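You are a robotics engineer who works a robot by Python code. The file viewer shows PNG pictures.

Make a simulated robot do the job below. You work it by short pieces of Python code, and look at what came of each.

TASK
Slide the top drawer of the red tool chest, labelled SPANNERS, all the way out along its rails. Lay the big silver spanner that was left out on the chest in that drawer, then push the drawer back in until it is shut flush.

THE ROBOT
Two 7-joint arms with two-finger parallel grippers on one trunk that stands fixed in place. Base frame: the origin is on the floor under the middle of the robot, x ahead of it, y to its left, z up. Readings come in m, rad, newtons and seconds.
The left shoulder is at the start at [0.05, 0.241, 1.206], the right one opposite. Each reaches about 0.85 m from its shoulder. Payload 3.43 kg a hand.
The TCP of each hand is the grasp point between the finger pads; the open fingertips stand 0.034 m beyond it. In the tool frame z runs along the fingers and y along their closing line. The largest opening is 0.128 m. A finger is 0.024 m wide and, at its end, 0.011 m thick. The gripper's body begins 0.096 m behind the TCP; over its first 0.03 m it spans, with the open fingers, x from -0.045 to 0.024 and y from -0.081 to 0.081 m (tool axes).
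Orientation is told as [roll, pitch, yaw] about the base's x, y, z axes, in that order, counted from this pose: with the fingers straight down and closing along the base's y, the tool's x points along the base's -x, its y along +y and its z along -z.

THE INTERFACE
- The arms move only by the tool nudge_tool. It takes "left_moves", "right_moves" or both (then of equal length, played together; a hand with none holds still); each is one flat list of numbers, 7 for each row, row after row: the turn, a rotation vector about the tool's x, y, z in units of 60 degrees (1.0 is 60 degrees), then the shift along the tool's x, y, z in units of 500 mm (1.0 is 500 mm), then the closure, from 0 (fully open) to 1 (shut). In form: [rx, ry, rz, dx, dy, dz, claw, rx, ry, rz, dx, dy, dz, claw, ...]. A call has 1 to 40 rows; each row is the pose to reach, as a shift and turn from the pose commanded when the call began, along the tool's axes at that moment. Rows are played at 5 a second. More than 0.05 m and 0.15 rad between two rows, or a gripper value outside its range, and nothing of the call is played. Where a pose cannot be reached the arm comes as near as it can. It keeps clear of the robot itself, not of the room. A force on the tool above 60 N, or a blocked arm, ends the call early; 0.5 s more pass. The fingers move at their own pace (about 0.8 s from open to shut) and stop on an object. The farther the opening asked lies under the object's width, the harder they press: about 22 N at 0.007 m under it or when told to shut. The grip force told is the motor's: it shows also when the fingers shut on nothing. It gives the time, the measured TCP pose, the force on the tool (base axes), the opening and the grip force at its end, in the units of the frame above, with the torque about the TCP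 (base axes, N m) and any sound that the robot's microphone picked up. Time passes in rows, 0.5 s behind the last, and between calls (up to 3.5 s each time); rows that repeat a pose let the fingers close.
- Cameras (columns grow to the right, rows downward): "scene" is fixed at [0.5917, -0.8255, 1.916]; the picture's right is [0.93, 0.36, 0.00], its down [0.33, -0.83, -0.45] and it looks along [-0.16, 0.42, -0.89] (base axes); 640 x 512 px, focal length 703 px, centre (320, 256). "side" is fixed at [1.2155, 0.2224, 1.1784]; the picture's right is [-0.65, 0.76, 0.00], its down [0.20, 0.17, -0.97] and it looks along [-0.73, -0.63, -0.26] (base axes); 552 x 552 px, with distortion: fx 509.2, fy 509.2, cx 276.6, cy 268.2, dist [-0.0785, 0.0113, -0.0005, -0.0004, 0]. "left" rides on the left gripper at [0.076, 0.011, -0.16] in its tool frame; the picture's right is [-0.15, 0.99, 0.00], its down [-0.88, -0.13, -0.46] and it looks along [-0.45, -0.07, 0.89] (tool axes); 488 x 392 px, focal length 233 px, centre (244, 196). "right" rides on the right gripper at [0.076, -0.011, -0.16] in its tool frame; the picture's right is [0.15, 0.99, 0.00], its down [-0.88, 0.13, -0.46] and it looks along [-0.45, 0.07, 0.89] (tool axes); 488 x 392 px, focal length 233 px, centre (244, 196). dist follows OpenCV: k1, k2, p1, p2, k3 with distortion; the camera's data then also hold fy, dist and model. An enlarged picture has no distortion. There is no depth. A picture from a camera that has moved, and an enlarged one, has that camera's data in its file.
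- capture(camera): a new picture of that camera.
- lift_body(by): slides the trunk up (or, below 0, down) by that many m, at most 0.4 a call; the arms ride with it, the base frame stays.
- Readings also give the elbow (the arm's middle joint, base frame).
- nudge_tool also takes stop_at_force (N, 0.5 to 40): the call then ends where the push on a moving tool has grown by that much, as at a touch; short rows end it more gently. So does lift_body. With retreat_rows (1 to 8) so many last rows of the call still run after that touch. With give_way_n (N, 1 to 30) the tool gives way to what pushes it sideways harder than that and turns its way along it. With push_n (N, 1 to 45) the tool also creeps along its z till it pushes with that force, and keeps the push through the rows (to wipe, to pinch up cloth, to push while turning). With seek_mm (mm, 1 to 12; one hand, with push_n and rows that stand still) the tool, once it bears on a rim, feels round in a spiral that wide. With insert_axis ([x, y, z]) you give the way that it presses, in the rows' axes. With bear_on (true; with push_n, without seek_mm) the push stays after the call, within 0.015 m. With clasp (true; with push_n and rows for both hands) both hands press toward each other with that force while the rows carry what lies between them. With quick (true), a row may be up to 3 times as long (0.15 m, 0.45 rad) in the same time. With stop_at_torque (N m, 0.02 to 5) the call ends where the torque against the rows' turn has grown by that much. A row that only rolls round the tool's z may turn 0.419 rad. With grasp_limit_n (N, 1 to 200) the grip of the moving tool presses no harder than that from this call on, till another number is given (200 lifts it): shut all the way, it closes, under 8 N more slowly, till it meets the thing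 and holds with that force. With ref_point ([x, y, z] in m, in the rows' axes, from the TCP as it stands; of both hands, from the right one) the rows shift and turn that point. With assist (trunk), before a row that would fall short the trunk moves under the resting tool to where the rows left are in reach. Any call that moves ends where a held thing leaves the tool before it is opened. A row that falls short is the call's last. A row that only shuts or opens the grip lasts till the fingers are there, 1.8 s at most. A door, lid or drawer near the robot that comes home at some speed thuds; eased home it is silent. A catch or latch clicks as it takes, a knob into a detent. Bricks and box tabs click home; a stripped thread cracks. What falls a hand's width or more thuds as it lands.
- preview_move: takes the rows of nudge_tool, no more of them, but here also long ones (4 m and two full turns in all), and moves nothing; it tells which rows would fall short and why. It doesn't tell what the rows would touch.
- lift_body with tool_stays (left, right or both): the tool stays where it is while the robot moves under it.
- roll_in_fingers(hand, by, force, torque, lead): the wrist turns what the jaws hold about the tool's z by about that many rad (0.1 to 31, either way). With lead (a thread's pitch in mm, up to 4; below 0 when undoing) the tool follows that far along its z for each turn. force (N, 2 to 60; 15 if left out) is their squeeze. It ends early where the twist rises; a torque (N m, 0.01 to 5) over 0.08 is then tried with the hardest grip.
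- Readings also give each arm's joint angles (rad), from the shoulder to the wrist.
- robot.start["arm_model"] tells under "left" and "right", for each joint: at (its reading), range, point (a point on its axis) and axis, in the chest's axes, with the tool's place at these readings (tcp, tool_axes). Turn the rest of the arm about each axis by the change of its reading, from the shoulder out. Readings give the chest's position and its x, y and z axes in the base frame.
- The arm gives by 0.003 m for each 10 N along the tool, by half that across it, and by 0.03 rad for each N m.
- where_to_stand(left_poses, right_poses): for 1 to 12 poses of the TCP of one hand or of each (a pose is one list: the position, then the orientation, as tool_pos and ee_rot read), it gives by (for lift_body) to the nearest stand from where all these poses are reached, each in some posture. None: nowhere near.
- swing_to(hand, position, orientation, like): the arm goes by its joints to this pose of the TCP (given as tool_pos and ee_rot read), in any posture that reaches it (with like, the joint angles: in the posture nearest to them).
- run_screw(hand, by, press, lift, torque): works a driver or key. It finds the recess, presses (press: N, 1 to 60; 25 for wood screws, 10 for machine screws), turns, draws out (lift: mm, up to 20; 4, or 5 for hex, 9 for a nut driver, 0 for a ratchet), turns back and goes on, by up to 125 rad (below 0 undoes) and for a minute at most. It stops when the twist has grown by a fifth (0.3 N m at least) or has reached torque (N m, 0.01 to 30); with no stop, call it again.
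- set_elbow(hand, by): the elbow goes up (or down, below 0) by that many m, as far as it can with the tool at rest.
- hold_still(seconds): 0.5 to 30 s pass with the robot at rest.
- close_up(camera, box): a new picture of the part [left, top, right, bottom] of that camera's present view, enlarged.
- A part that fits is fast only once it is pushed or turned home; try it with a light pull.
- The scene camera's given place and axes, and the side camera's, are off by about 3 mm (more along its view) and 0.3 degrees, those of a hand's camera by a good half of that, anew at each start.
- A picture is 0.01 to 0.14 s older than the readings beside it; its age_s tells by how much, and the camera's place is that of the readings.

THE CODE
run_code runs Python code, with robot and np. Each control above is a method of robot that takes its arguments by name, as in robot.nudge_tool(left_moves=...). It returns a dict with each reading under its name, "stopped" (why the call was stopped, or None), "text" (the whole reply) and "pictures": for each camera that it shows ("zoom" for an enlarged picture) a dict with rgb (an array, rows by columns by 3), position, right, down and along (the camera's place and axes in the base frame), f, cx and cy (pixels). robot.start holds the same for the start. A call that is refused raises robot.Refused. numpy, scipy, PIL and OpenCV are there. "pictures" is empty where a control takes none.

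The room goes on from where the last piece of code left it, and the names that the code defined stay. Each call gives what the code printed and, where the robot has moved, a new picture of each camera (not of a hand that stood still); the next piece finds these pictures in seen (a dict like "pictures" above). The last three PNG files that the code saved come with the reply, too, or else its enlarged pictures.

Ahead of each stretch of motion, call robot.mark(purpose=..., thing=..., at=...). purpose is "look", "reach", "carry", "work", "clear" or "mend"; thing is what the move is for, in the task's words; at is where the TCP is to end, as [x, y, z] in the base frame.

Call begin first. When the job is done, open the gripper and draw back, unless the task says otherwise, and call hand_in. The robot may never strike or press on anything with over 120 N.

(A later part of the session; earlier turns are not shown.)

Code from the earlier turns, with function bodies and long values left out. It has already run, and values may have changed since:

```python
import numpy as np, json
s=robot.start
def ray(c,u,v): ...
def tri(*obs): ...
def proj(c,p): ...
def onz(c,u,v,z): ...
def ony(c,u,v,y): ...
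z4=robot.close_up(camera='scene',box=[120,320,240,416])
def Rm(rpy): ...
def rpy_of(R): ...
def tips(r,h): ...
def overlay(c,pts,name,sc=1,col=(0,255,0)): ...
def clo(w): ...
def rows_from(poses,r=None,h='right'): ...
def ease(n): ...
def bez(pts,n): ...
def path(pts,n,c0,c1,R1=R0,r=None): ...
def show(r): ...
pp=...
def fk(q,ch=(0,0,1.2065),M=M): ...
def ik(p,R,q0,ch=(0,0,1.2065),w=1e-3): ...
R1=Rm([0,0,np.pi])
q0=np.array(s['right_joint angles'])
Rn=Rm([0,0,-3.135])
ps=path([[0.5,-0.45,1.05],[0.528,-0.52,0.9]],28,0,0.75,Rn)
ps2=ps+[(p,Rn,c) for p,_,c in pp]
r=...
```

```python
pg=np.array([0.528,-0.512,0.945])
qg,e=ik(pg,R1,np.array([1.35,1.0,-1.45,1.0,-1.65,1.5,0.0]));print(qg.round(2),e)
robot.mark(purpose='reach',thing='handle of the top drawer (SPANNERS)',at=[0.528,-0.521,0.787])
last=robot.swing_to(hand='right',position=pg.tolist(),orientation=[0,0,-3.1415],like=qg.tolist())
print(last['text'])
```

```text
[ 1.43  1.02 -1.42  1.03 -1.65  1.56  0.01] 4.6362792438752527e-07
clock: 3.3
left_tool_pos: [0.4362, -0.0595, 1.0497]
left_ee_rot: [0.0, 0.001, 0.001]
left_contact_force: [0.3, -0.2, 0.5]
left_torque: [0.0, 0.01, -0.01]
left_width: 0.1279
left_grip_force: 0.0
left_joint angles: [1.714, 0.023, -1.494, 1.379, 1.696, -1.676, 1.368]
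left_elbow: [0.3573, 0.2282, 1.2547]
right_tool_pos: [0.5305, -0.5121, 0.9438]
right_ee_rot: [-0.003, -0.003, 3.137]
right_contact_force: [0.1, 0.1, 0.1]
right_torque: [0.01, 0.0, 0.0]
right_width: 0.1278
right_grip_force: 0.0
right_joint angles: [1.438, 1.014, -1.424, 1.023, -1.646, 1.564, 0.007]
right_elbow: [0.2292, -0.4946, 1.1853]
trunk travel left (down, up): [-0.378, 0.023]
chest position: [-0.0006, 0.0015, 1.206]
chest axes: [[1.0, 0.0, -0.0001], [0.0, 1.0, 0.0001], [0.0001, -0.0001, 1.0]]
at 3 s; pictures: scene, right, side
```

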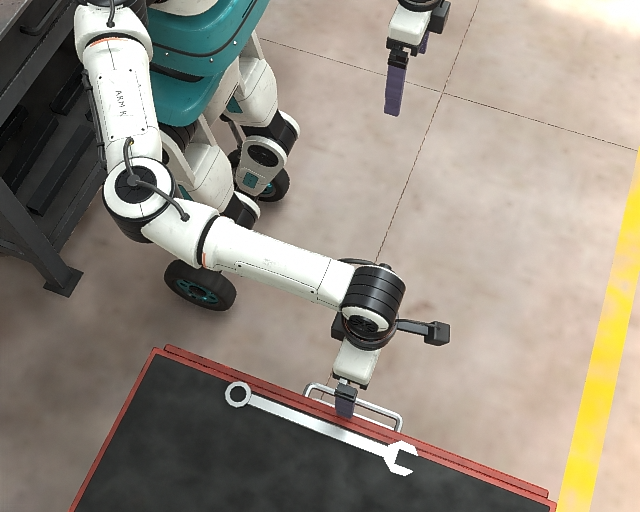

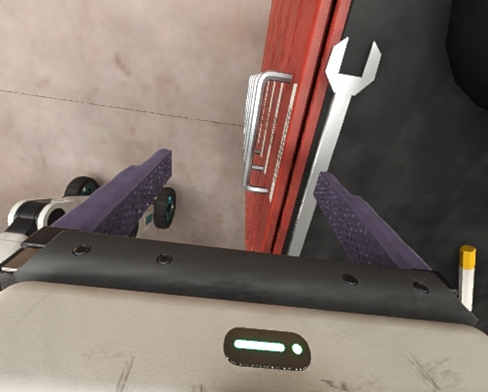

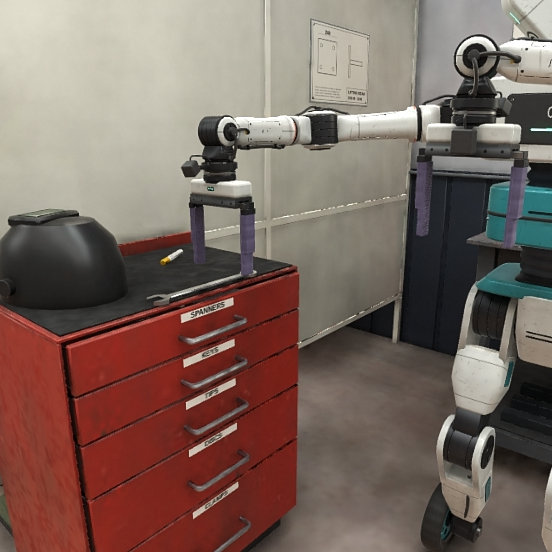

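```python
H=robot.close_up(camera='right',box=[210,30,430,206])['pictures']['zoom']
H0=seen['right']
overlay(H,[[0.4587,-0.5224,0.7752],[0.6132,-0.5218,0.7758],[0.652,-0.6106,0.8585],[0.6525,-0.5857,0.8544],[0.6113,-0.559,0.7732],[0.452,-0.559,0.773]]+tips(last,'right'),'a.png',2)
I=robot.close_up(camera='side',box=[140,200,290,350])['pictures']['zoom']
overlay(I,tips(last,'right'),'b.png',2)
J=robot.close_up(camera='scene',box=[290,360,430,472])['pictures']['zoom']
overlay(J,tips(last,'right'),'c.png',2)
pre=last
p3=[[0.528,-0.52,0.787]]+[[0.528,y,0.787] for y in np.arange(-0.4,-0.09,0.02)]
print(np.round(p3,3)[:,1]);print(robot.preview_move(right_moves=rows_from([(p,R1,.7) for p in p3]))['text'])
p3=[[0.51,-0.598,0.93],[0.51,-0.598,0.88],[0.51,-0.598,0.93],[0.51,-0.4,0.93],[0.51,-0.4,0.775]]
print(robot.preview_move(right_moves=rows_from([(p,R1,.7) for p in p3]))['text'])
```

```text
[-0.52 -0.4  -0.38 -0.36 -0.34 -0.32 -0.3  -0.28 -0.26 -0.24 -0.22 -0.2
 -0.18 -0.16 -0.14 -0.12 -0.1 ]
every row is in reach
every row is in reach
at 3 s; pictures: scene, side, a.png, b.png, c.png
```

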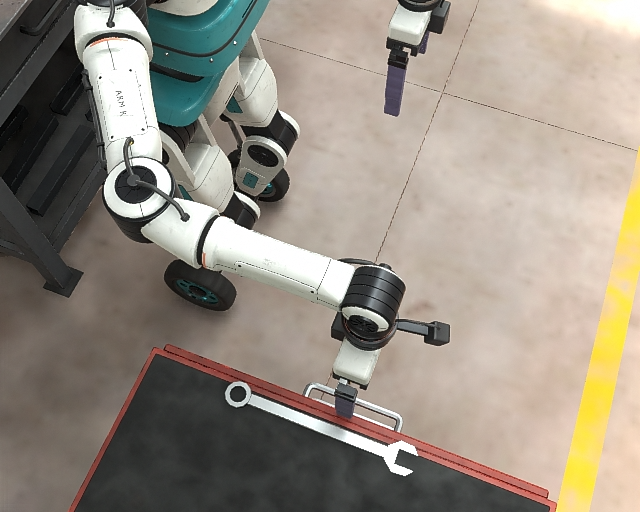

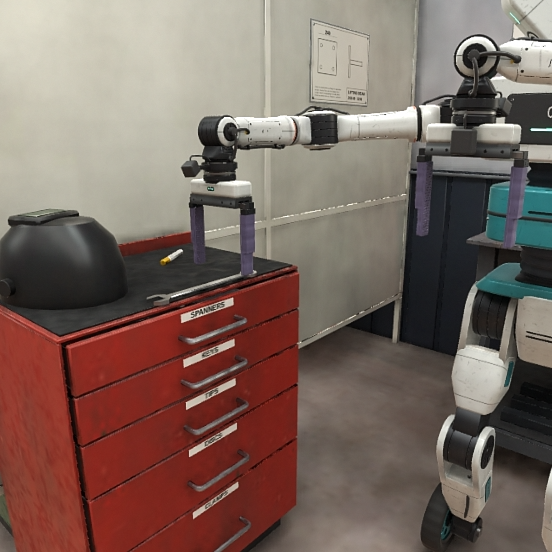

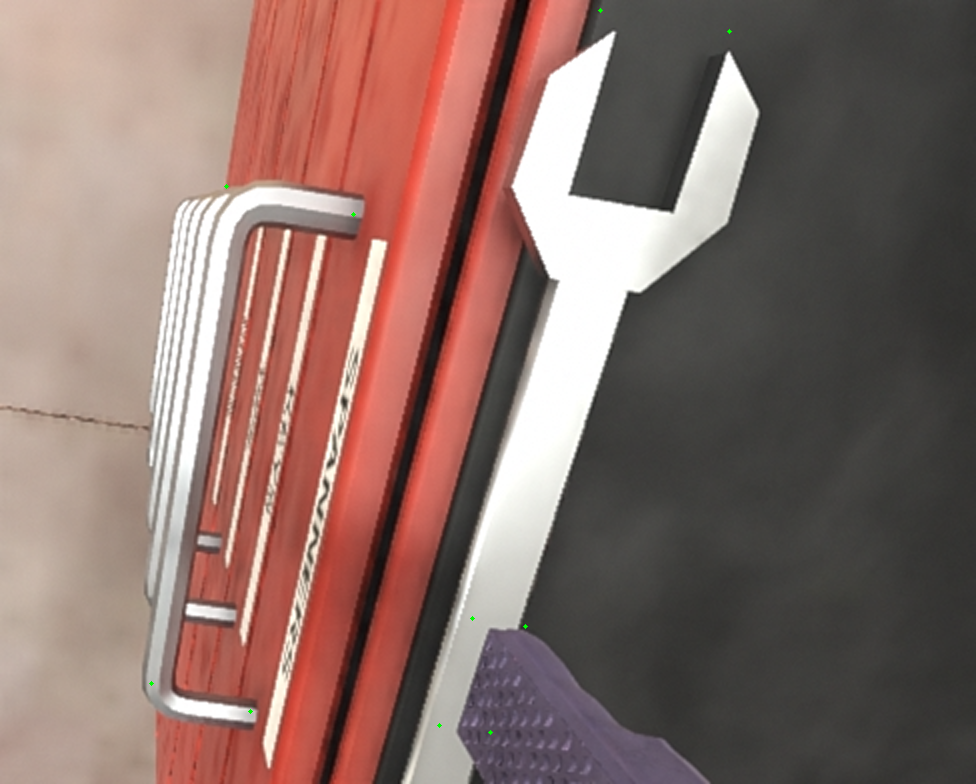

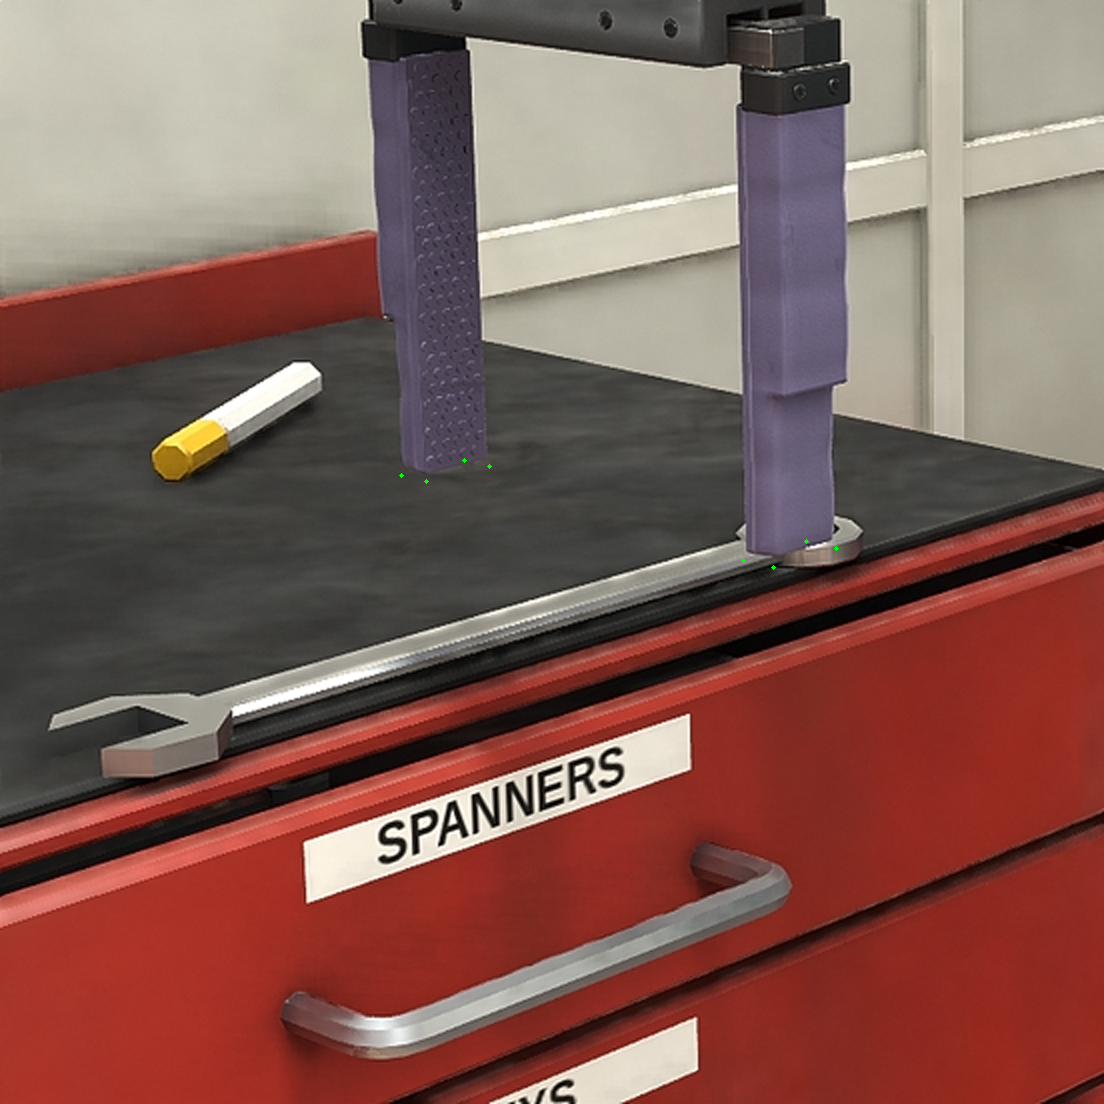

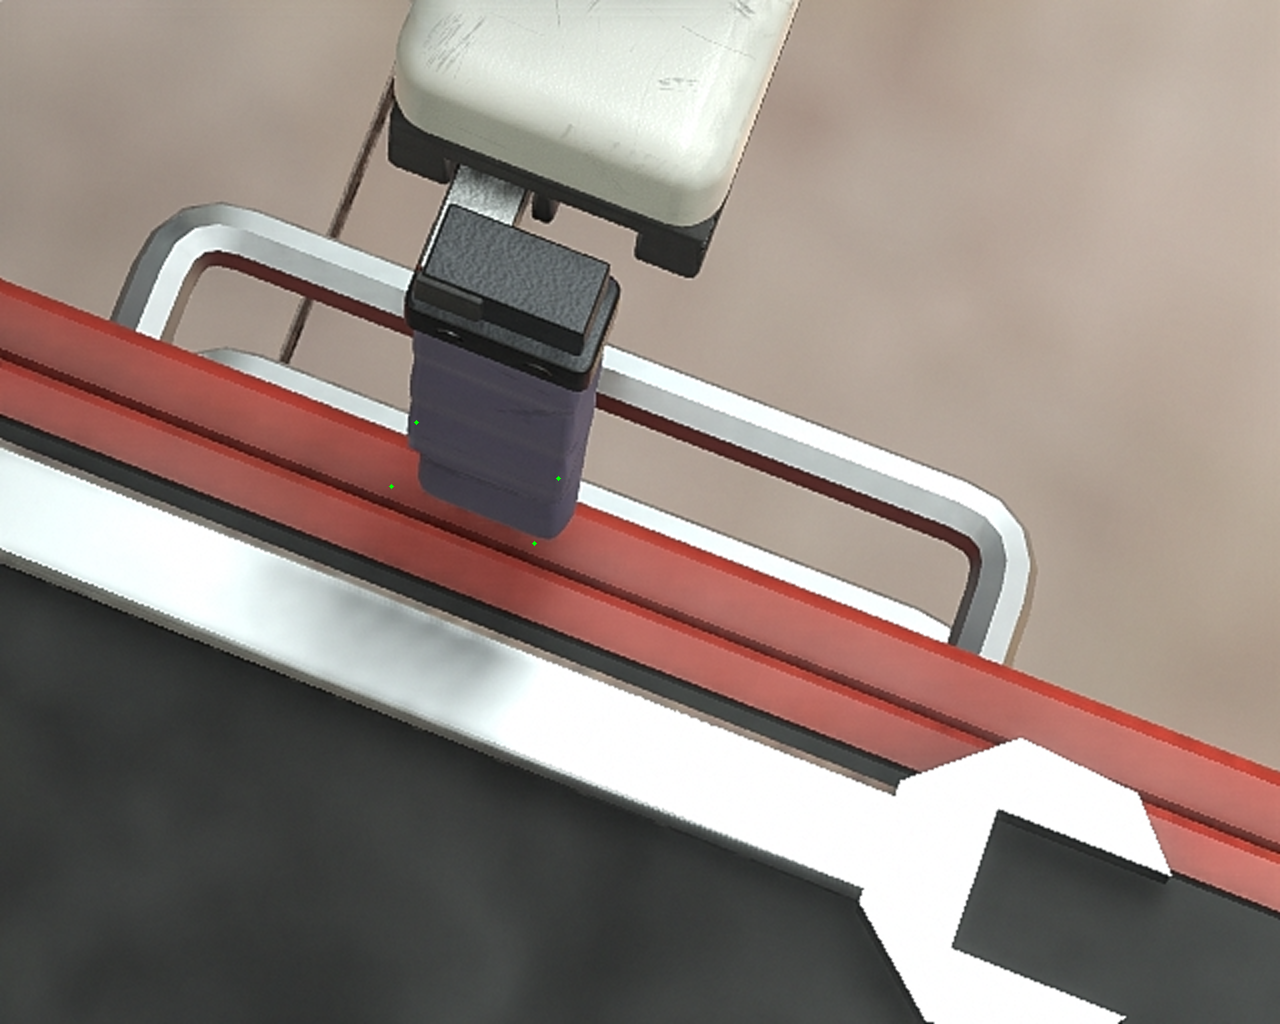

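```python
print([onz(H,u/2,v/2,0.773) for u,v in [(217,300),(186,500),(163,650)]])
p0=np.array(last['right_tool_pos']);pH=np.array([0.528,-0.522,0.783])
fr=[0.01,0.03,0.06,0.10,0.16,0.24,0.35,0.48,0.62,0.75,0.86,0.94,0.985,1.0]
ps=[(p0+(pH-p0)*np.array([min(1,f*2.5),min(1,f*2.5),f]),R1,clo(0.031)) for f in fr]
robot.mark(purpose='reach',thing='handle of the top drawer (SPANNERS)',at=pH.tolist())
last=robot.nudge_tool(right_moves=rows_from(ps+[(pH,R1,1.0)]))
show(last)
robot.close_up(camera='side',box=[140,230,290,380]);
```

```text
[array([ 0.5835, -0.5246,  0.773 ]), array([ 0.5234, -0.5248,  0.773 ]), array([ 0.4708, -0.525 ,  0.773 ])]
stopped None
clock 7.2
right_tool_pos [0.5261, -0.523, 0.7834]
right_ee_rot [0.002, 0.0, -3.14]
right_contact_force [0.6, -0.2, 0.4]
right_torque [0.05, 0.0, -0.06]
right_width 0.0118
right_grip_force 21.7
right_joint angles [1.145, 0.862, -1.436, 0.735, -1.614, 1.237, -0.14]
right_elbow [0.2508, -0.4623, 1.12]
chest position [-0.0007, 0.0016, 1.2061]
at 7 s; pictures: scene, right, side, 054_zoom.png
```

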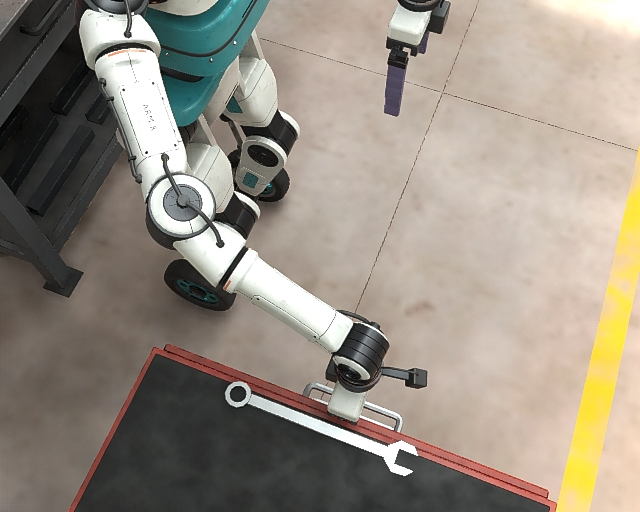

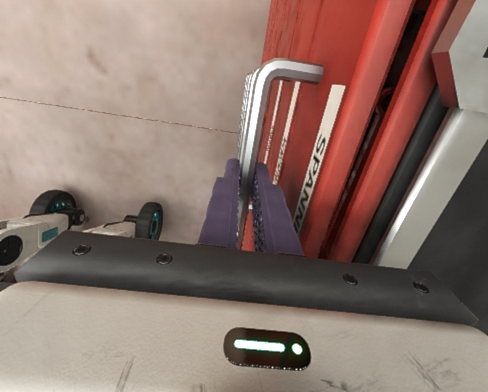

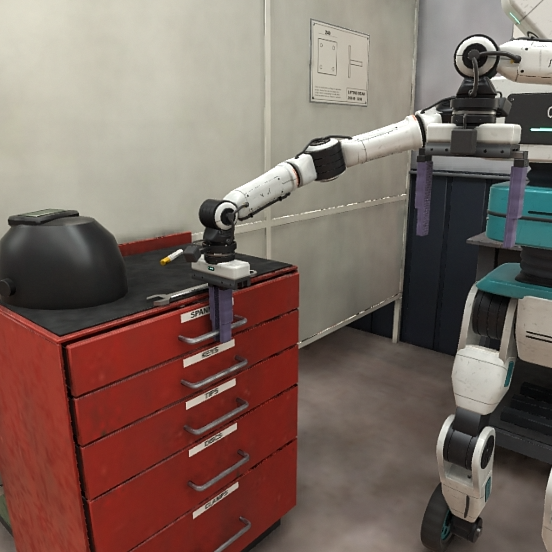

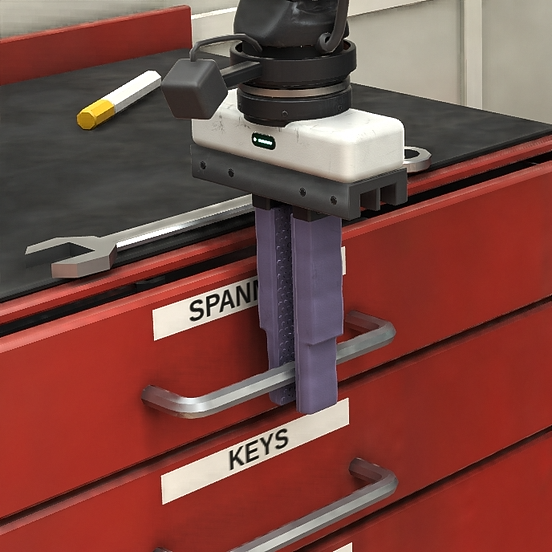

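```python
shut=last
pS=np.array(last['right_tool_pos']);Rs=Rm(last['right_ee_rot'])
robot.mark(purpose='work',thing='top drawer (SPANNERS): slide it out',at=(pS+[0,0.22,0]).tolist())
ps=[(pS+np.array([0,0.22*e,0]),Rs,1.0) for e in ease(18)]
last=robot.nudge_tool(right_moves=rows_from(ps))
print(last['text'])
```

```text
clock: 11.0
left_tool_pos: [0.4361, -0.0597, 1.0497]
left_ee_rot: [0.0, 0.001, 0.001]
left_contact_force: [0.5, 0.6, 0.4]
left_torque: [0.0, -0.04, -0.03]
left_width: 0.1279
left_grip_force: 0.1
left_joint angles: [1.714, 0.023, -1.494, 1.379, 1.696, -1.676, 1.368]
left_elbow: [0.3573, 0.2282, 1.2547]
right_tool_pos: [0.5263, -0.3062, 0.7833]
right_ee_rot: [0.011, 0.004, 3.142]
right_contact_force: [1.2, -4.4, 0.5]
right_torque: [-0.19, -0.04, -0.06]
right_width: 0.0118
right_grip_force: 21.8
right_joint angles: [1.155, 0.745, -1.497, 1.274, -1.817, 1.285, 0.553]
right_elbow: [0.2726, -0.4374, 1.1108]
right joints allow a turn about the tool's z of: [2.443, -3.491]
trunk travel left (down, up): [-0.378, 0.023]
chest position: [-0.0006, 0.0014, 1.2061]
chest axes: [[1.0, 0.0, -0.0001], [0.0, 1.0, 0.0002], [0.0001, -0.0002, 1.0]]
at 11 s; pictures: scene, right, side
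```

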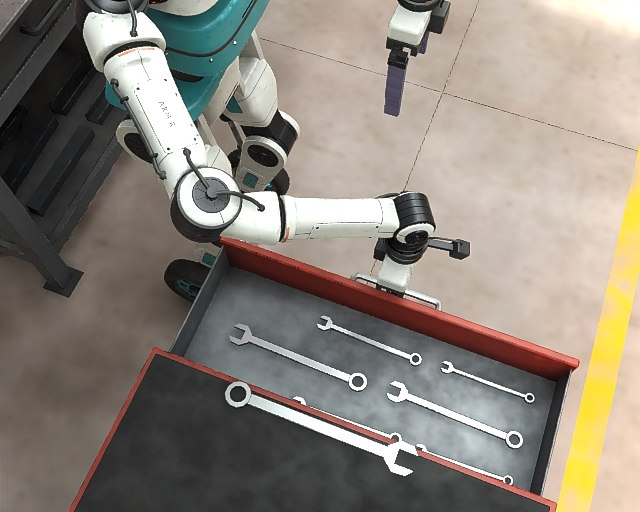

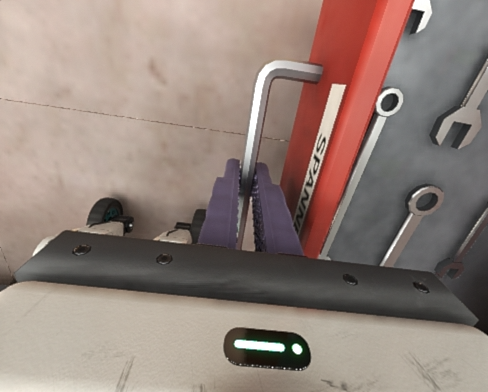

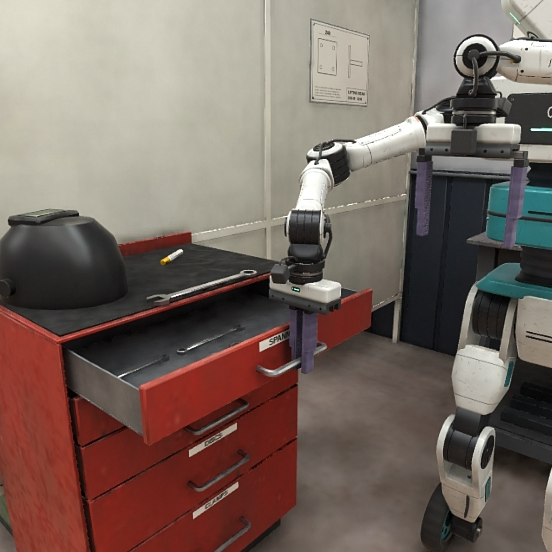

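```python
p0=np.array(last['right_tool_pos']);Rc=Rm(last['right_ee_rot'])
robot.mark(purpose='work',thing='top drawer (SPANNERS): slide it out to its stop',at=(p0+[0,0.135,0]).tolist())
ps=[(p0+np.array([0,0.005*(i+1),0]),Rc,1.0) for i in range(27)]
ref=dict(last);ref['right_ee_rot']=shut['right_ee_rot']
ps=[(p,Rs,c) for p,_,c in ps]
last=robot.nudge_tool(right_moves=rows_from(ps,ref),stop_at_force=9)
print(last['text'])
```

```text
clock: 15.9
left_tool_pos: [0.4361, -0.0598, 1.0497]
left_ee_rot: [0.0, 0.001, 0.001]
left_contact_force: [0.2, 0.1, 0.4]
left_torque: [-0.01, -0.01, -0.03]
left_width: 0.1279
left_grip_force: 0.1
left_joint angles: [1.712, 0.023, -1.494, 1.379, 1.696, -1.676, 1.368]
left_elbow: [0.3573, 0.2282, 1.2547]
right_tool_pos: [0.5272, -0.2111, 0.7839]
right_ee_rot: [0.014, 0.0, 3.143]
right_contact_force: [-0.2, -1.9, 0.0]
right_torque: [-0.04, -0.14, 0.04]
right_width: 0.0118
right_grip_force: 21.7
right_joint angles: [1.178, 0.565, -1.536, 1.285, -1.857, 1.319, 0.754]
right_elbow: [0.2989, -0.3924, 1.1015]
right joints allow a turn about the tool's z of: [2.269, -3.665]
trunk travel left (down, up): [-0.378, 0.023]
chest position: [-0.0007, 0.0013, 1.2065]
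chest axes: [[1.0, 0.0, 0.0], [0.0, 1.0, 0.0003], [0.0, -0.0003, 1.0]]
stopped in row 22 (right hand): the force on the tool changed by as much as was asked; the commanded pose now lies on the row's line, as far along as the tool got
at 16 s; pictures: scene, right, side
```

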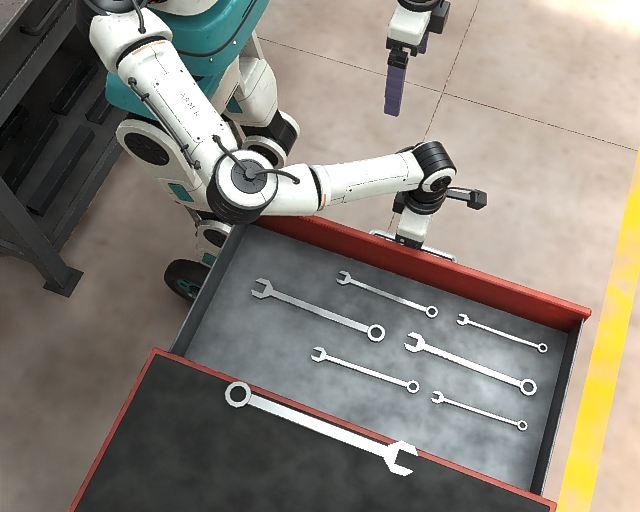

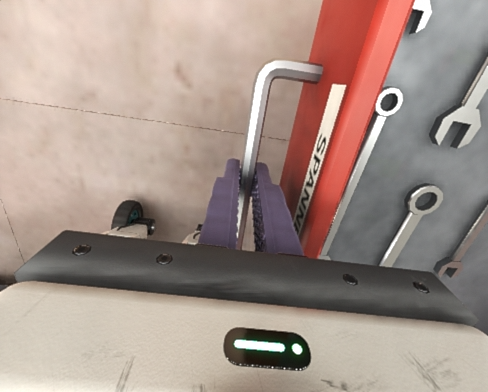

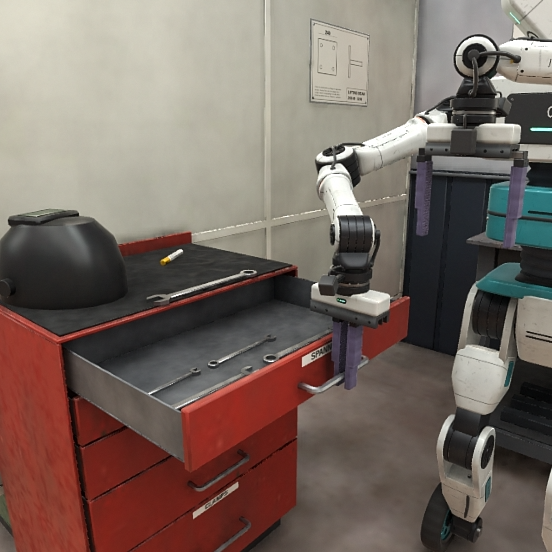

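```python
opened=last
K=robot.close_up(camera='side',box=[50,240,250,440])['pictures']['zoom']
L=robot.close_up(camera='side',box=[190,240,340,390])['pictures']['zoom']
N=robot.close_up(camera='scene',box=[210,240,550,512])['pictures']['zoom']
```

```text
at 16 s; pictures: 060_zoom.png, 061_zoom.png, 062_zoom.png
```

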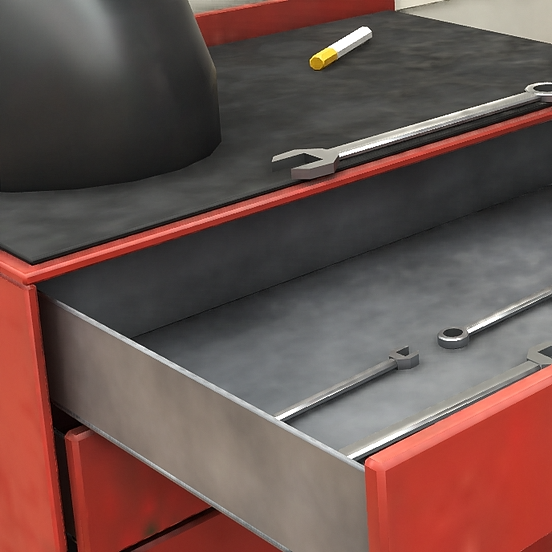

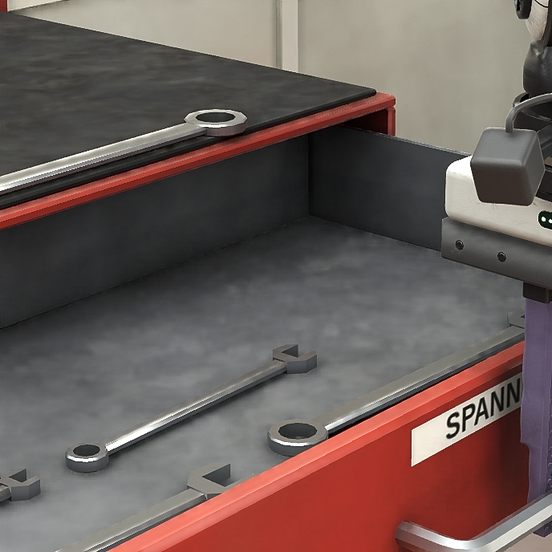

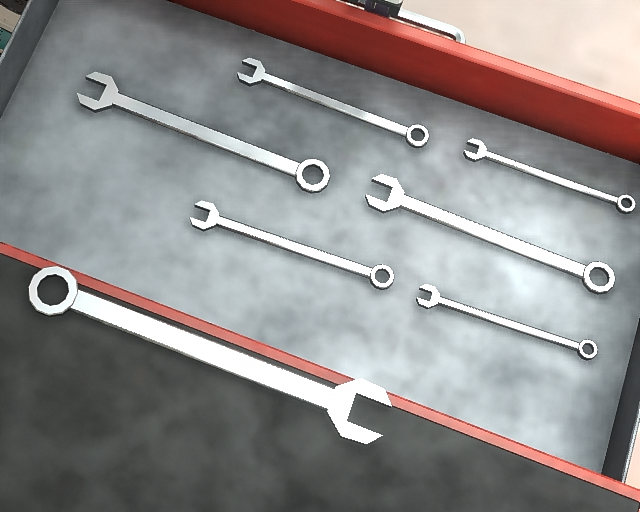

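```python
print('ring3',tri((L,87,451),(N,382,276)))
print('ring2',tri((L,298,431),(N,312,175)))
print('ring3b',tri((K,453,332),(N,382,276)))
print('back wall foot',onz(L,310,216,0.74),onz(K,135,338,0.74),onz(K,500,208,0.74))
print('row3',[onz(N,u,v,0.746) for u,v in [(200,230),(382,289),(425,308),(588,360)]])
# big spanner from the hand camera and the side camera
print('jaw tip back',tri((H,729/2,51/2),(I,50/2,715/2)),'front',tri((H,615/2,32/2),(I,101/2,749/2)))
print('jaw inner back',tri((H,673/2,211/2),(I,139/2,707/2)), tri((H,673/2,211/2),(J,953/2,946/2)))
print('jaw front bottom',ony(I,103/2,775/2,-0.587),ony(I,101/2,749/2,-0.587))
print('shank edges',[onz(H,u/2,v/2,0.852) for u,v in [(556,285),(627,295),(468,600),(526,610),(418,780)]])
print('shank far',onz(H0,296,250,0.852))
print('scene',[onz(N,u,v,0.854) for u,v in [(29,283),(53,290),(80,300),(327,398),(391,405),(383,435)]])
print('mat corner',tri((L,377,91),(z4['pictures']['zoom'],192,181)))
```

```text
ring3 (array([ 0.6155, -0.4562,  0.75  ]), [0.0015, 0.0015])
ring2 (array([ 0.525 , -0.3882,  0.7501]), [0.0014, 0.0014])
ring3b (array([ 0.6155, -0.4565,  0.7508]), [0.0015, 0.0015])
back wall foot [ 0.2196 -0.643   0.74  ] [ 0.7563 -0.6409  0.74  ] [ 0.3937 -0.634   0.74  ]
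row3 [array([ 0.4478, -0.4757,  0.746 ]), array([ 0.6205, -0.4673,  0.746 ]), array([ 0.6617, -0.4698,  0.746 ]), array([ 0.8087, -0.4619,  0.746 ])]
jaw tip back (array([ 0.6488, -0.6121,  0.8581]), [0.0, 0.0]) front (array([ 0.6491, -0.5898,  0.8534]), [0.0005, 0.0005])
jaw inner back (array([ 0.6197, -0.6131,  0.8532]), [0.0009, 0.0009]) (array([ 0.6223, -0.6112,  0.8588]), [0.0023, 0.0023])
jaw front bottom [ 0.6504 -0.587   0.8468] [ 0.6505 -0.587   0.8542]
shank edges [array([ 0.6026, -0.5939,  0.852 ]), array([ 0.6029, -0.6103,  0.852 ]), array([ 0.5279, -0.5952,  0.852 ]), array([ 0.5274, -0.6107,  0.852 ]), array([ 0.4744, -0.5962,  0.852 ])]
shank far [ 0.4039 -0.6031  0.852 ]
scene [array([ 0.3473, -0.6009,  0.854 ]), array([ 0.368, -0.599,  0.854]), array([ 0.3918, -0.5986,  0.854 ]), array([ 0.6046, -0.5994,  0.854 ]), array([ 0.6532, -0.5862,  0.854 ]), array([ 0.6544, -0.6103,  0.854 ])]
mat corner (array([ 0.2163, -0.5843,  0.845 ]), [0.0015, 0.0015])
at 16 s; pictures: none, as the robot has not moved
```

```python
def refof(r):
    d=dict(r);d['right_ee_rot']=[0,0,np.pi];return d
p0=np.array(last['right_tool_pos']);c=clo(0.032)
robot.mark(purpose='clear',thing='handle of the top drawer',at=p0.tolist())
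last=robot.nudge_tool(right_moves=[0,0,0,0,0,0,c])
p0=np.array(last['right_tool_pos'])
pA=np.array([0.502,-0.601,0.900])
robot.mark(purpose='reach',thing='big silver spanner',at=[0.502,-0.601,0.880])
pts=bez([p0,p0+[0,0,0.12],p0+[0,0,0.18],p0+[0,0,0.19],[0.505,-0.50,0.93],[0.502,-0.601,0.96],pA],24)
print(np.round(pts,3))
last=robot.nudge_tool(right_moves=rows_from([(p,R1,c) for p in pts],refof(last)))
show(last)
H=robot.close_up(camera='right',box=[170,90,330,240])['pictures']['zoom']
I=robot.close_up(camera='side',box=[160,240,250,330])['pictures']['zoom']
```

```text
[[ 0.525 -0.211  0.788]
 [ 0.525 -0.211  0.794]
 [ 0.525 -0.211  0.806]
 [ 0.525 -0.211  0.821]
 [ 0.525 -0.211  0.841]
 [ 0.525 -0.212  0.864]
 [ 0.525 -0.215  0.89 ]
 [ 0.524 -0.225  0.917]
 [ 0.523 -0.249  0.937]
 [ 0.521 -0.281  0.946]
 [ 0.518 -0.315  0.95 ]
 [ 0.516 -0.351  0.951]
 [ 0.514 -0.386  0.95 ]
 [ 0.512 -0.42   0.949]
 [ 0.51  -0.453  0.947]
 [ 0.508 -0.485  0.944]
 [ 0.506 -0.514  0.941]
 [ 0.505 -0.54   0.938]
 [ 0.504 -0.563  0.933]
 [ 0.503 -0.581  0.927]
 [ 0.502 -0.594  0.919]
 [ 0.502 -0.6    0.909]
 [ 0.502 -0.601  0.902]
 [ 0.502 -0.601  0.9  ]]
stopped None
clock 21.7
right_tool_pos [0.5031, -0.6007, 0.8991]
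right_ee_rot [0.002, 0.005, -3.133]
right_contact_force [-0.5, -0.1, -0.1]
right_torque [0.02, -0.03, 0.01]
right_width 0.0316
right_grip_force 0.0
right_joint angles [1.314, 1.028, -1.347, 0.752, -1.663, 1.47, -0.295]
right_elbow [0.2222, -0.4955, 1.1644]
chest position [-0.0003, -0.0007, 1.2064]
at 22 s; pictures: scene, right, side, 065_zoom.png, 066_zoom.png
```

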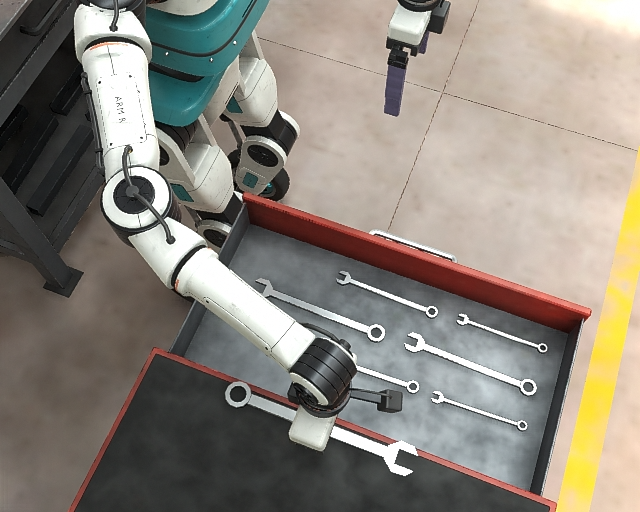

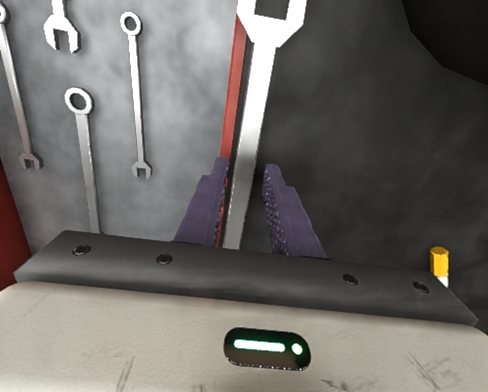

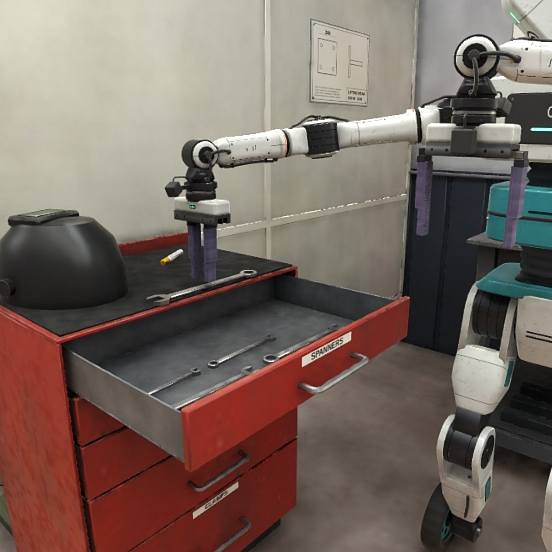

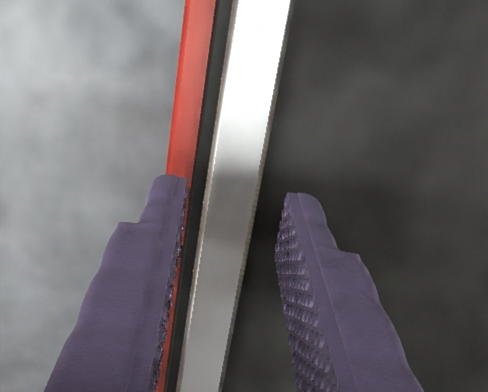

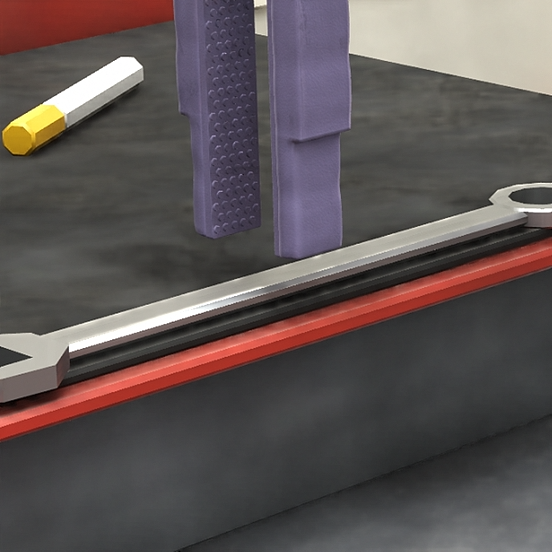

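```python
zt=last['right_tool_pos'][2]-0.034
print('fingers',onz(H,186,180,zt),onz(H,286,194,zt))
print('shank',onz(H,200,240,0.85),onz(H,250,246,0.85),onz(H,231,10,0.85),onz(H,288,16,0.85),onz(H,178,385,0.85),onz(H,222,390,0.85))
p0=np.array(last['right_tool_pos']);Rc=Rm(last['right_ee_rot'])
ps=[(p0+[0,0,-d],Rc,c) for d in (0.004,0.008,0.012,0.015,0.018,0.020,0.022,0.024,0.026,0.028)]
ps.append((ps[-1][0]+[0,0,0.001],Rc,c))
robot.mark(purpose='reach',thing='big silver spanner',at=[0.503,-0.601,0.879])
last=robot.nudge_tool(right_moves=rows_from(ps),stop_at_force=3,retreat_rows=1)
show(last)
I=robot.close_up(camera='side',box=[160,240,250,330])['pictures']['zoom']
H=robot.close_up(camera='right',box=[170,90,330,240])['pictures']['zoom']
```

```text
fingers [ 0.5154 -0.5865  0.8651] [ 0.5157 -0.6202  0.8651]
shank [ 0.4881 -0.5944  0.85  ] [ 0.4885 -0.6133  0.85  ] [ 0.5679 -0.5933  0.85  ] [ 0.569  -0.6115  0.85  ] [ 0.4204 -0.5942  0.85  ] [ 0.4206 -0.613   0.85  ]
stopped None
clock 24.3
right_tool_pos [0.5038, -0.5997, 0.8792]
right_ee_rot [0.004, 0.005, -3.135]
right_contact_force [-1.2, 0.8, 0.3]
right_torque [-0.02, 0.04, 0.02]
right_width 0.0316
right_grip_force 0.0
right_joint angles [1.272, 1.014, -1.347, 0.73, -1.653, 1.428, -0.304]
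right_elbow [0.2238, -0.4964, 1.1582]
chest position [-0.0003, -0.0007, 1.2064]
at 24 s; pictures: scene, right, side, 069_zoom.png, 070_zoom.png
```

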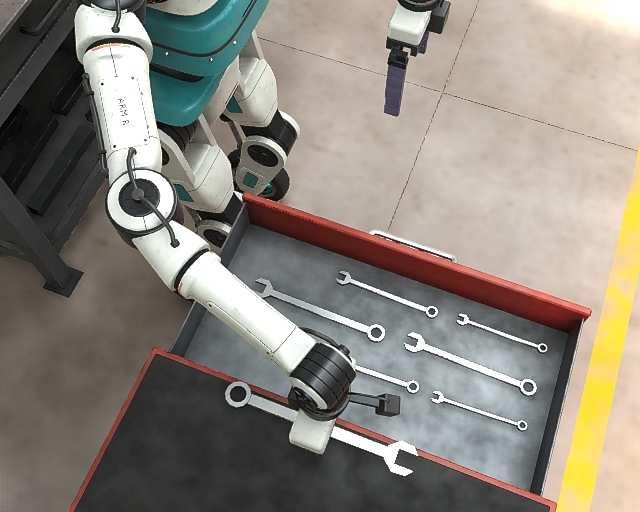

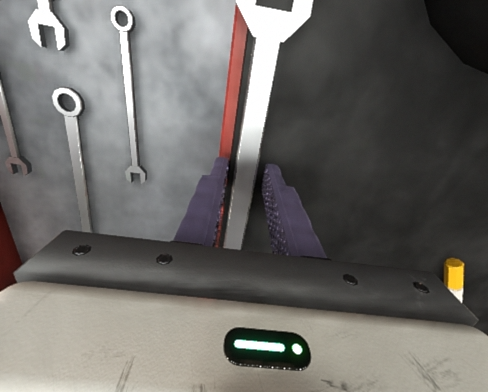

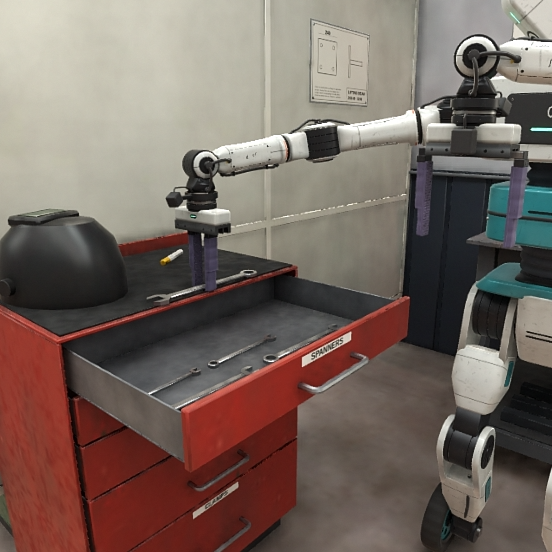

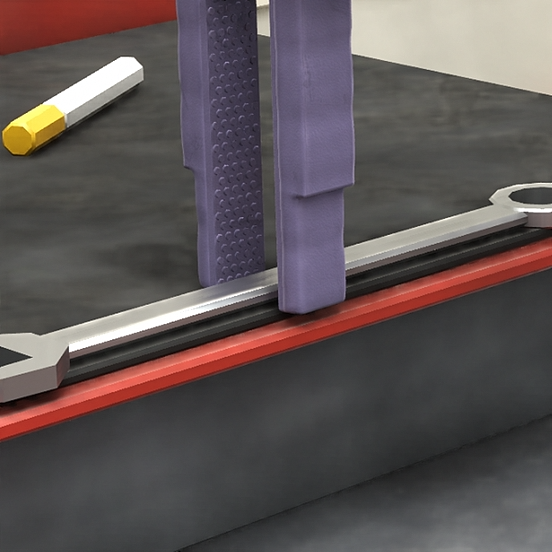

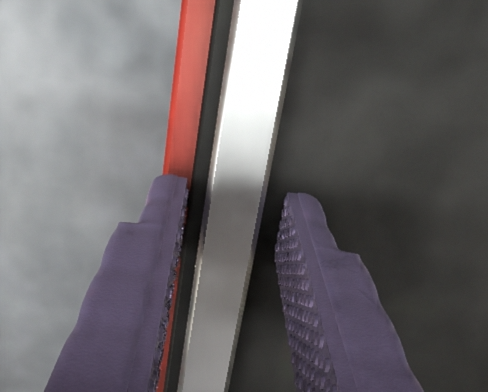

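```python
print(last['text'].split('chest axes')[1])
robot.mark(purpose='reach',thing='big silver spanner',at=list(last['right_tool_pos']))
last=robot.nudge_tool(right_moves=[0,0,0,0,0,0,1.0])
show(last);grasp=last
I=robot.close_up(camera='side',box=[135,220,275,360])['pictures']['zoom']
```

```text
: [[1.0, 0.0, 0.0], [0.0, 1.0, 0.0], [0.0, 0.0, 1.0]]
stopped None
clock 25.3
right_tool_pos [0.5038, -0.6002, 0.8795]
right_ee_rot [0.002, 0.005, -3.135]
right_contact_force [0.1, 0.1, 0.1]
right_torque [0.02, 0.05, -0.03]
right_width 0.0186
right_grip_force 21.5
right_joint angles [1.274, 1.012, -1.347, 0.724, -1.653, 1.429, -0.307]
right_elbow [0.2238, -0.4964, 1.1582]
chest position [-0.0003, -0.0007, 1.2063]
at 25 s; pictures: scene, right, side, 073_zoom.png
```

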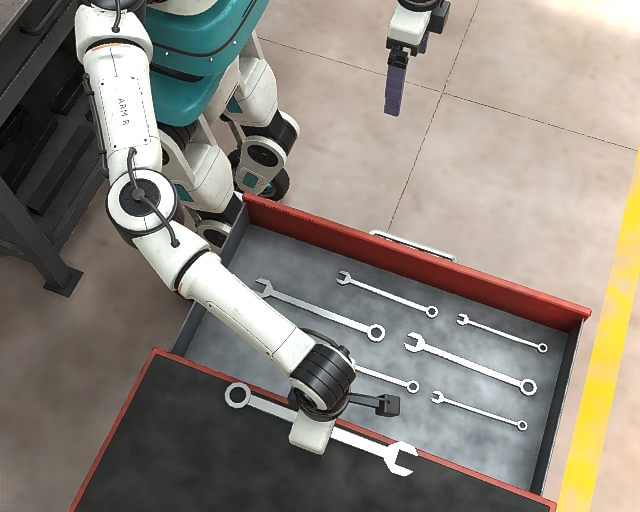

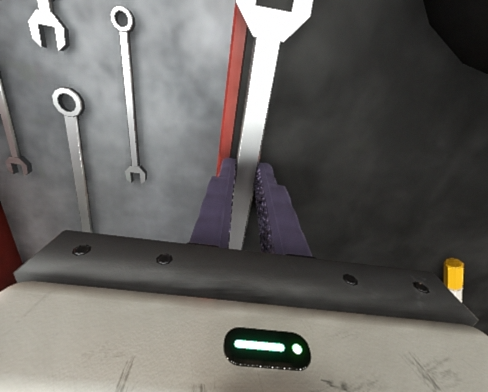

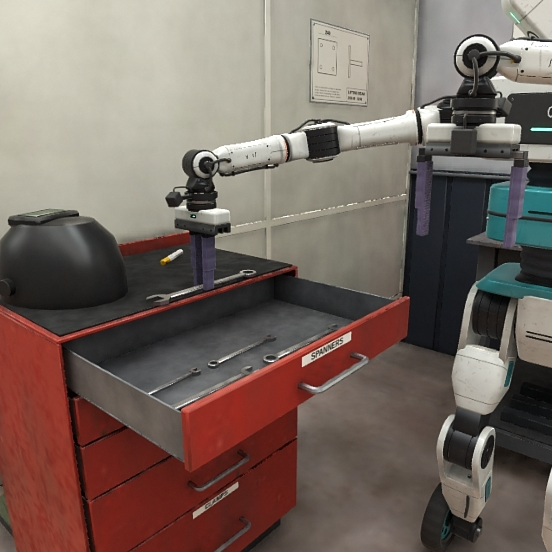

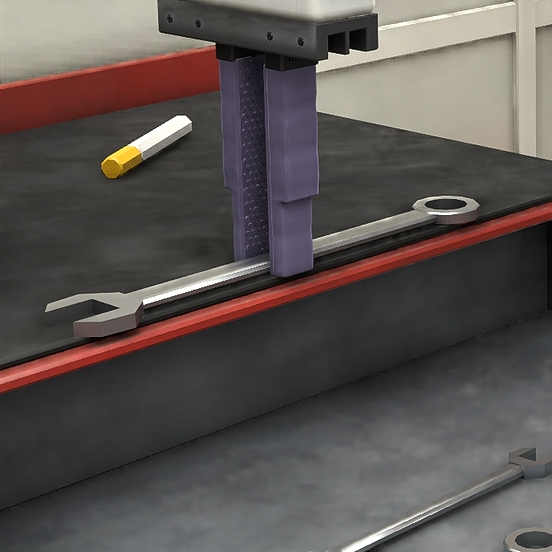

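```python
p0=np.array(last['right_tool_pos']);Rc=Rm(last['right_ee_rot'])
pB=np.array([0.504,-0.526,0.795])
pts=bez([p0,p0+[0,0,0.055],[0.504,-0.55,0.94],[0.504,-0.517,0.93],[0.504,-0.526,0.88],pB],17)
print(np.round(pts,3))
robot.mark(purpose='carry',thing='big silver spanner',at=[0.504,-0.526,0.777])
last=robot.nudge_tool(right_moves=rows_from([(p,Rc,1.0) for p in pts]))
show(last);print(last['text'].split('chest axes')[1])
I=robot.close_up(camera='side',box=[140,250,300,410])['pictures']['zoom']
```

```text
[[ 0.504 -0.6    0.881]
 [ 0.504 -0.6    0.887]
 [ 0.504 -0.598  0.895]
 [ 0.504 -0.594  0.907]
 [ 0.504 -0.584  0.918]
 [ 0.504 -0.569  0.925]
 [ 0.504 -0.551  0.924]
 [ 0.504 -0.536  0.911]
 [ 0.504 -0.529  0.893]
 [ 0.504 -0.526  0.873]
 [ 0.504 -0.526  0.855]
 [ 0.504 -0.526  0.838]
 [ 0.504 -0.526  0.823]
 [ 0.504 -0.526  0.811]
 [ 0.504 -0.526  0.802]
 [ 0.504 -0.526  0.797]
 [ 0.504 -0.526  0.795]]
stopped None
clock 29.0
right_tool_pos [0.502, -0.527, 0.7955]
right_ee_rot [0.004, 0.004, -3.133]
right_contact_force [0.0, 0.6, -1.6]
right_torque [0.0, 0.07, 0.0]
right_width 0.0186
right_grip_force 22.1
right_joint angles [1.098, 0.986, -1.37, 0.935, -1.665, 1.255, -0.07]
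right_elbow [0.2206, -0.49, 1.1233]
chest position [-0.0001, -0.0009, 1.2064]
: [[1.0, 0.0, -0.0002], [0.0, 1.0, 0.0002], [0.0002, -0.0002, 1.0]]
at 29 s; pictures: scene, right, side, 076_zoom.png
```

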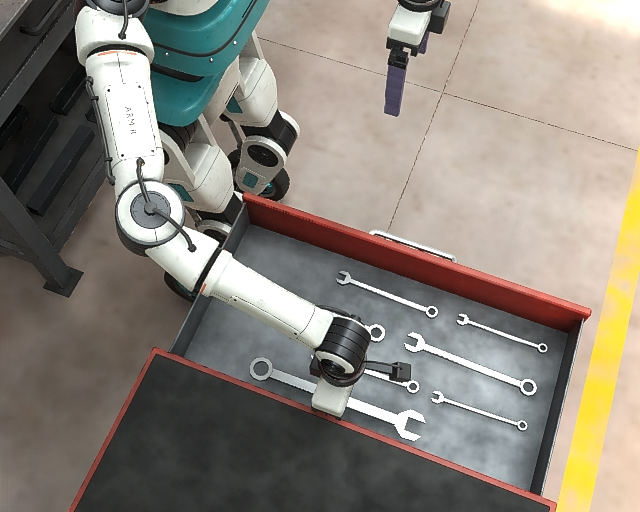

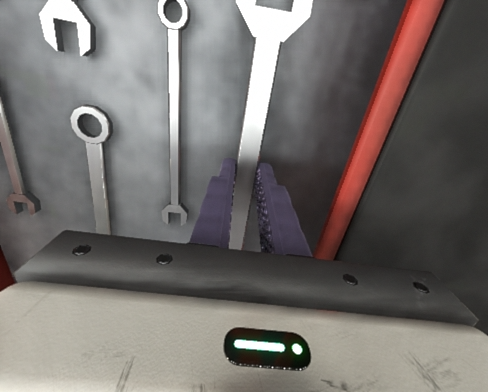

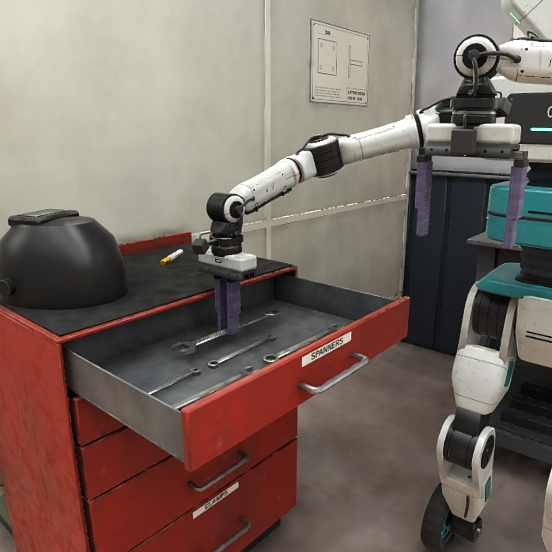

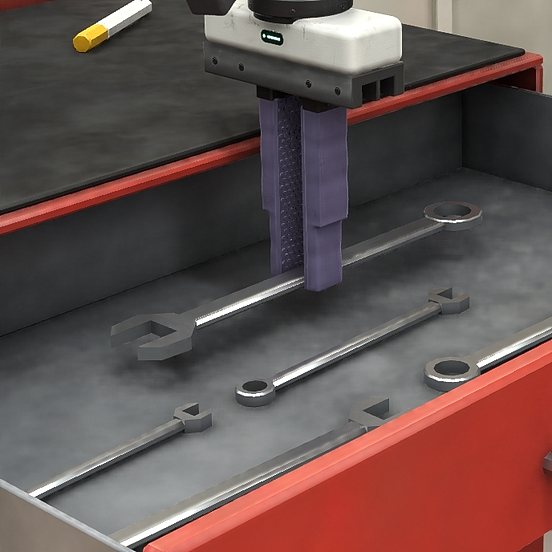

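```python
p0=np.array(last['right_tool_pos']);Rc=Rm(last['right_ee_rot'])
ps=[(p0+[0,0,-d],Rc,1.0) for d in (0.004,0.008,0.012,0.015,0.017,0.019,0.021,0.023,0.025,0.027)]
robot.mark(purpose='carry',thing='big silver spanner',at=[0.502,-0.527,0.777])
last=robot.nudge_tool(right_moves=rows_from(ps),stop_at_force=3)
show(last);print(last['text'].split('chest axes')[1])
I=robot.close_up(camera='side',box=[140,250,300,410])['pictures']['zoom']
```

```text
stopped stopped in row 9 (right hand): the force on the tool changed by as much as was asked; the commanded pose now lies on the row's line, as far along as the tool got
clock 31.4
right_tool_pos [0.5029, -0.5274, 0.775]
right_ee_rot [0.004, 0.005, -3.135]
right_contact_force [-0.7, 0.5, -3.4]
right_torque [-0.02, 0.07, 0.03]
right_width 0.0186
right_grip_force 22.3
right_joint angles [1.065, 0.951, -1.37, 0.88, -1.662, 1.216, -0.093]
right_elbow [0.2218, -0.4837, 1.1167]
chest position [-0.0002, -0.0008, 1.2063]
: [[1.0, 0.0, -0.0001], [0.0, 1.0, 0.0001], [0.0001, -0.0001, 1.0]]
stopped in row 9 (right hand): the force on the tool changed by as much as was asked; the commanded pose now lies on the row's line, as far along as the tool got
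at 31 s; pictures: scene, right, side, 079_zoom.png
```

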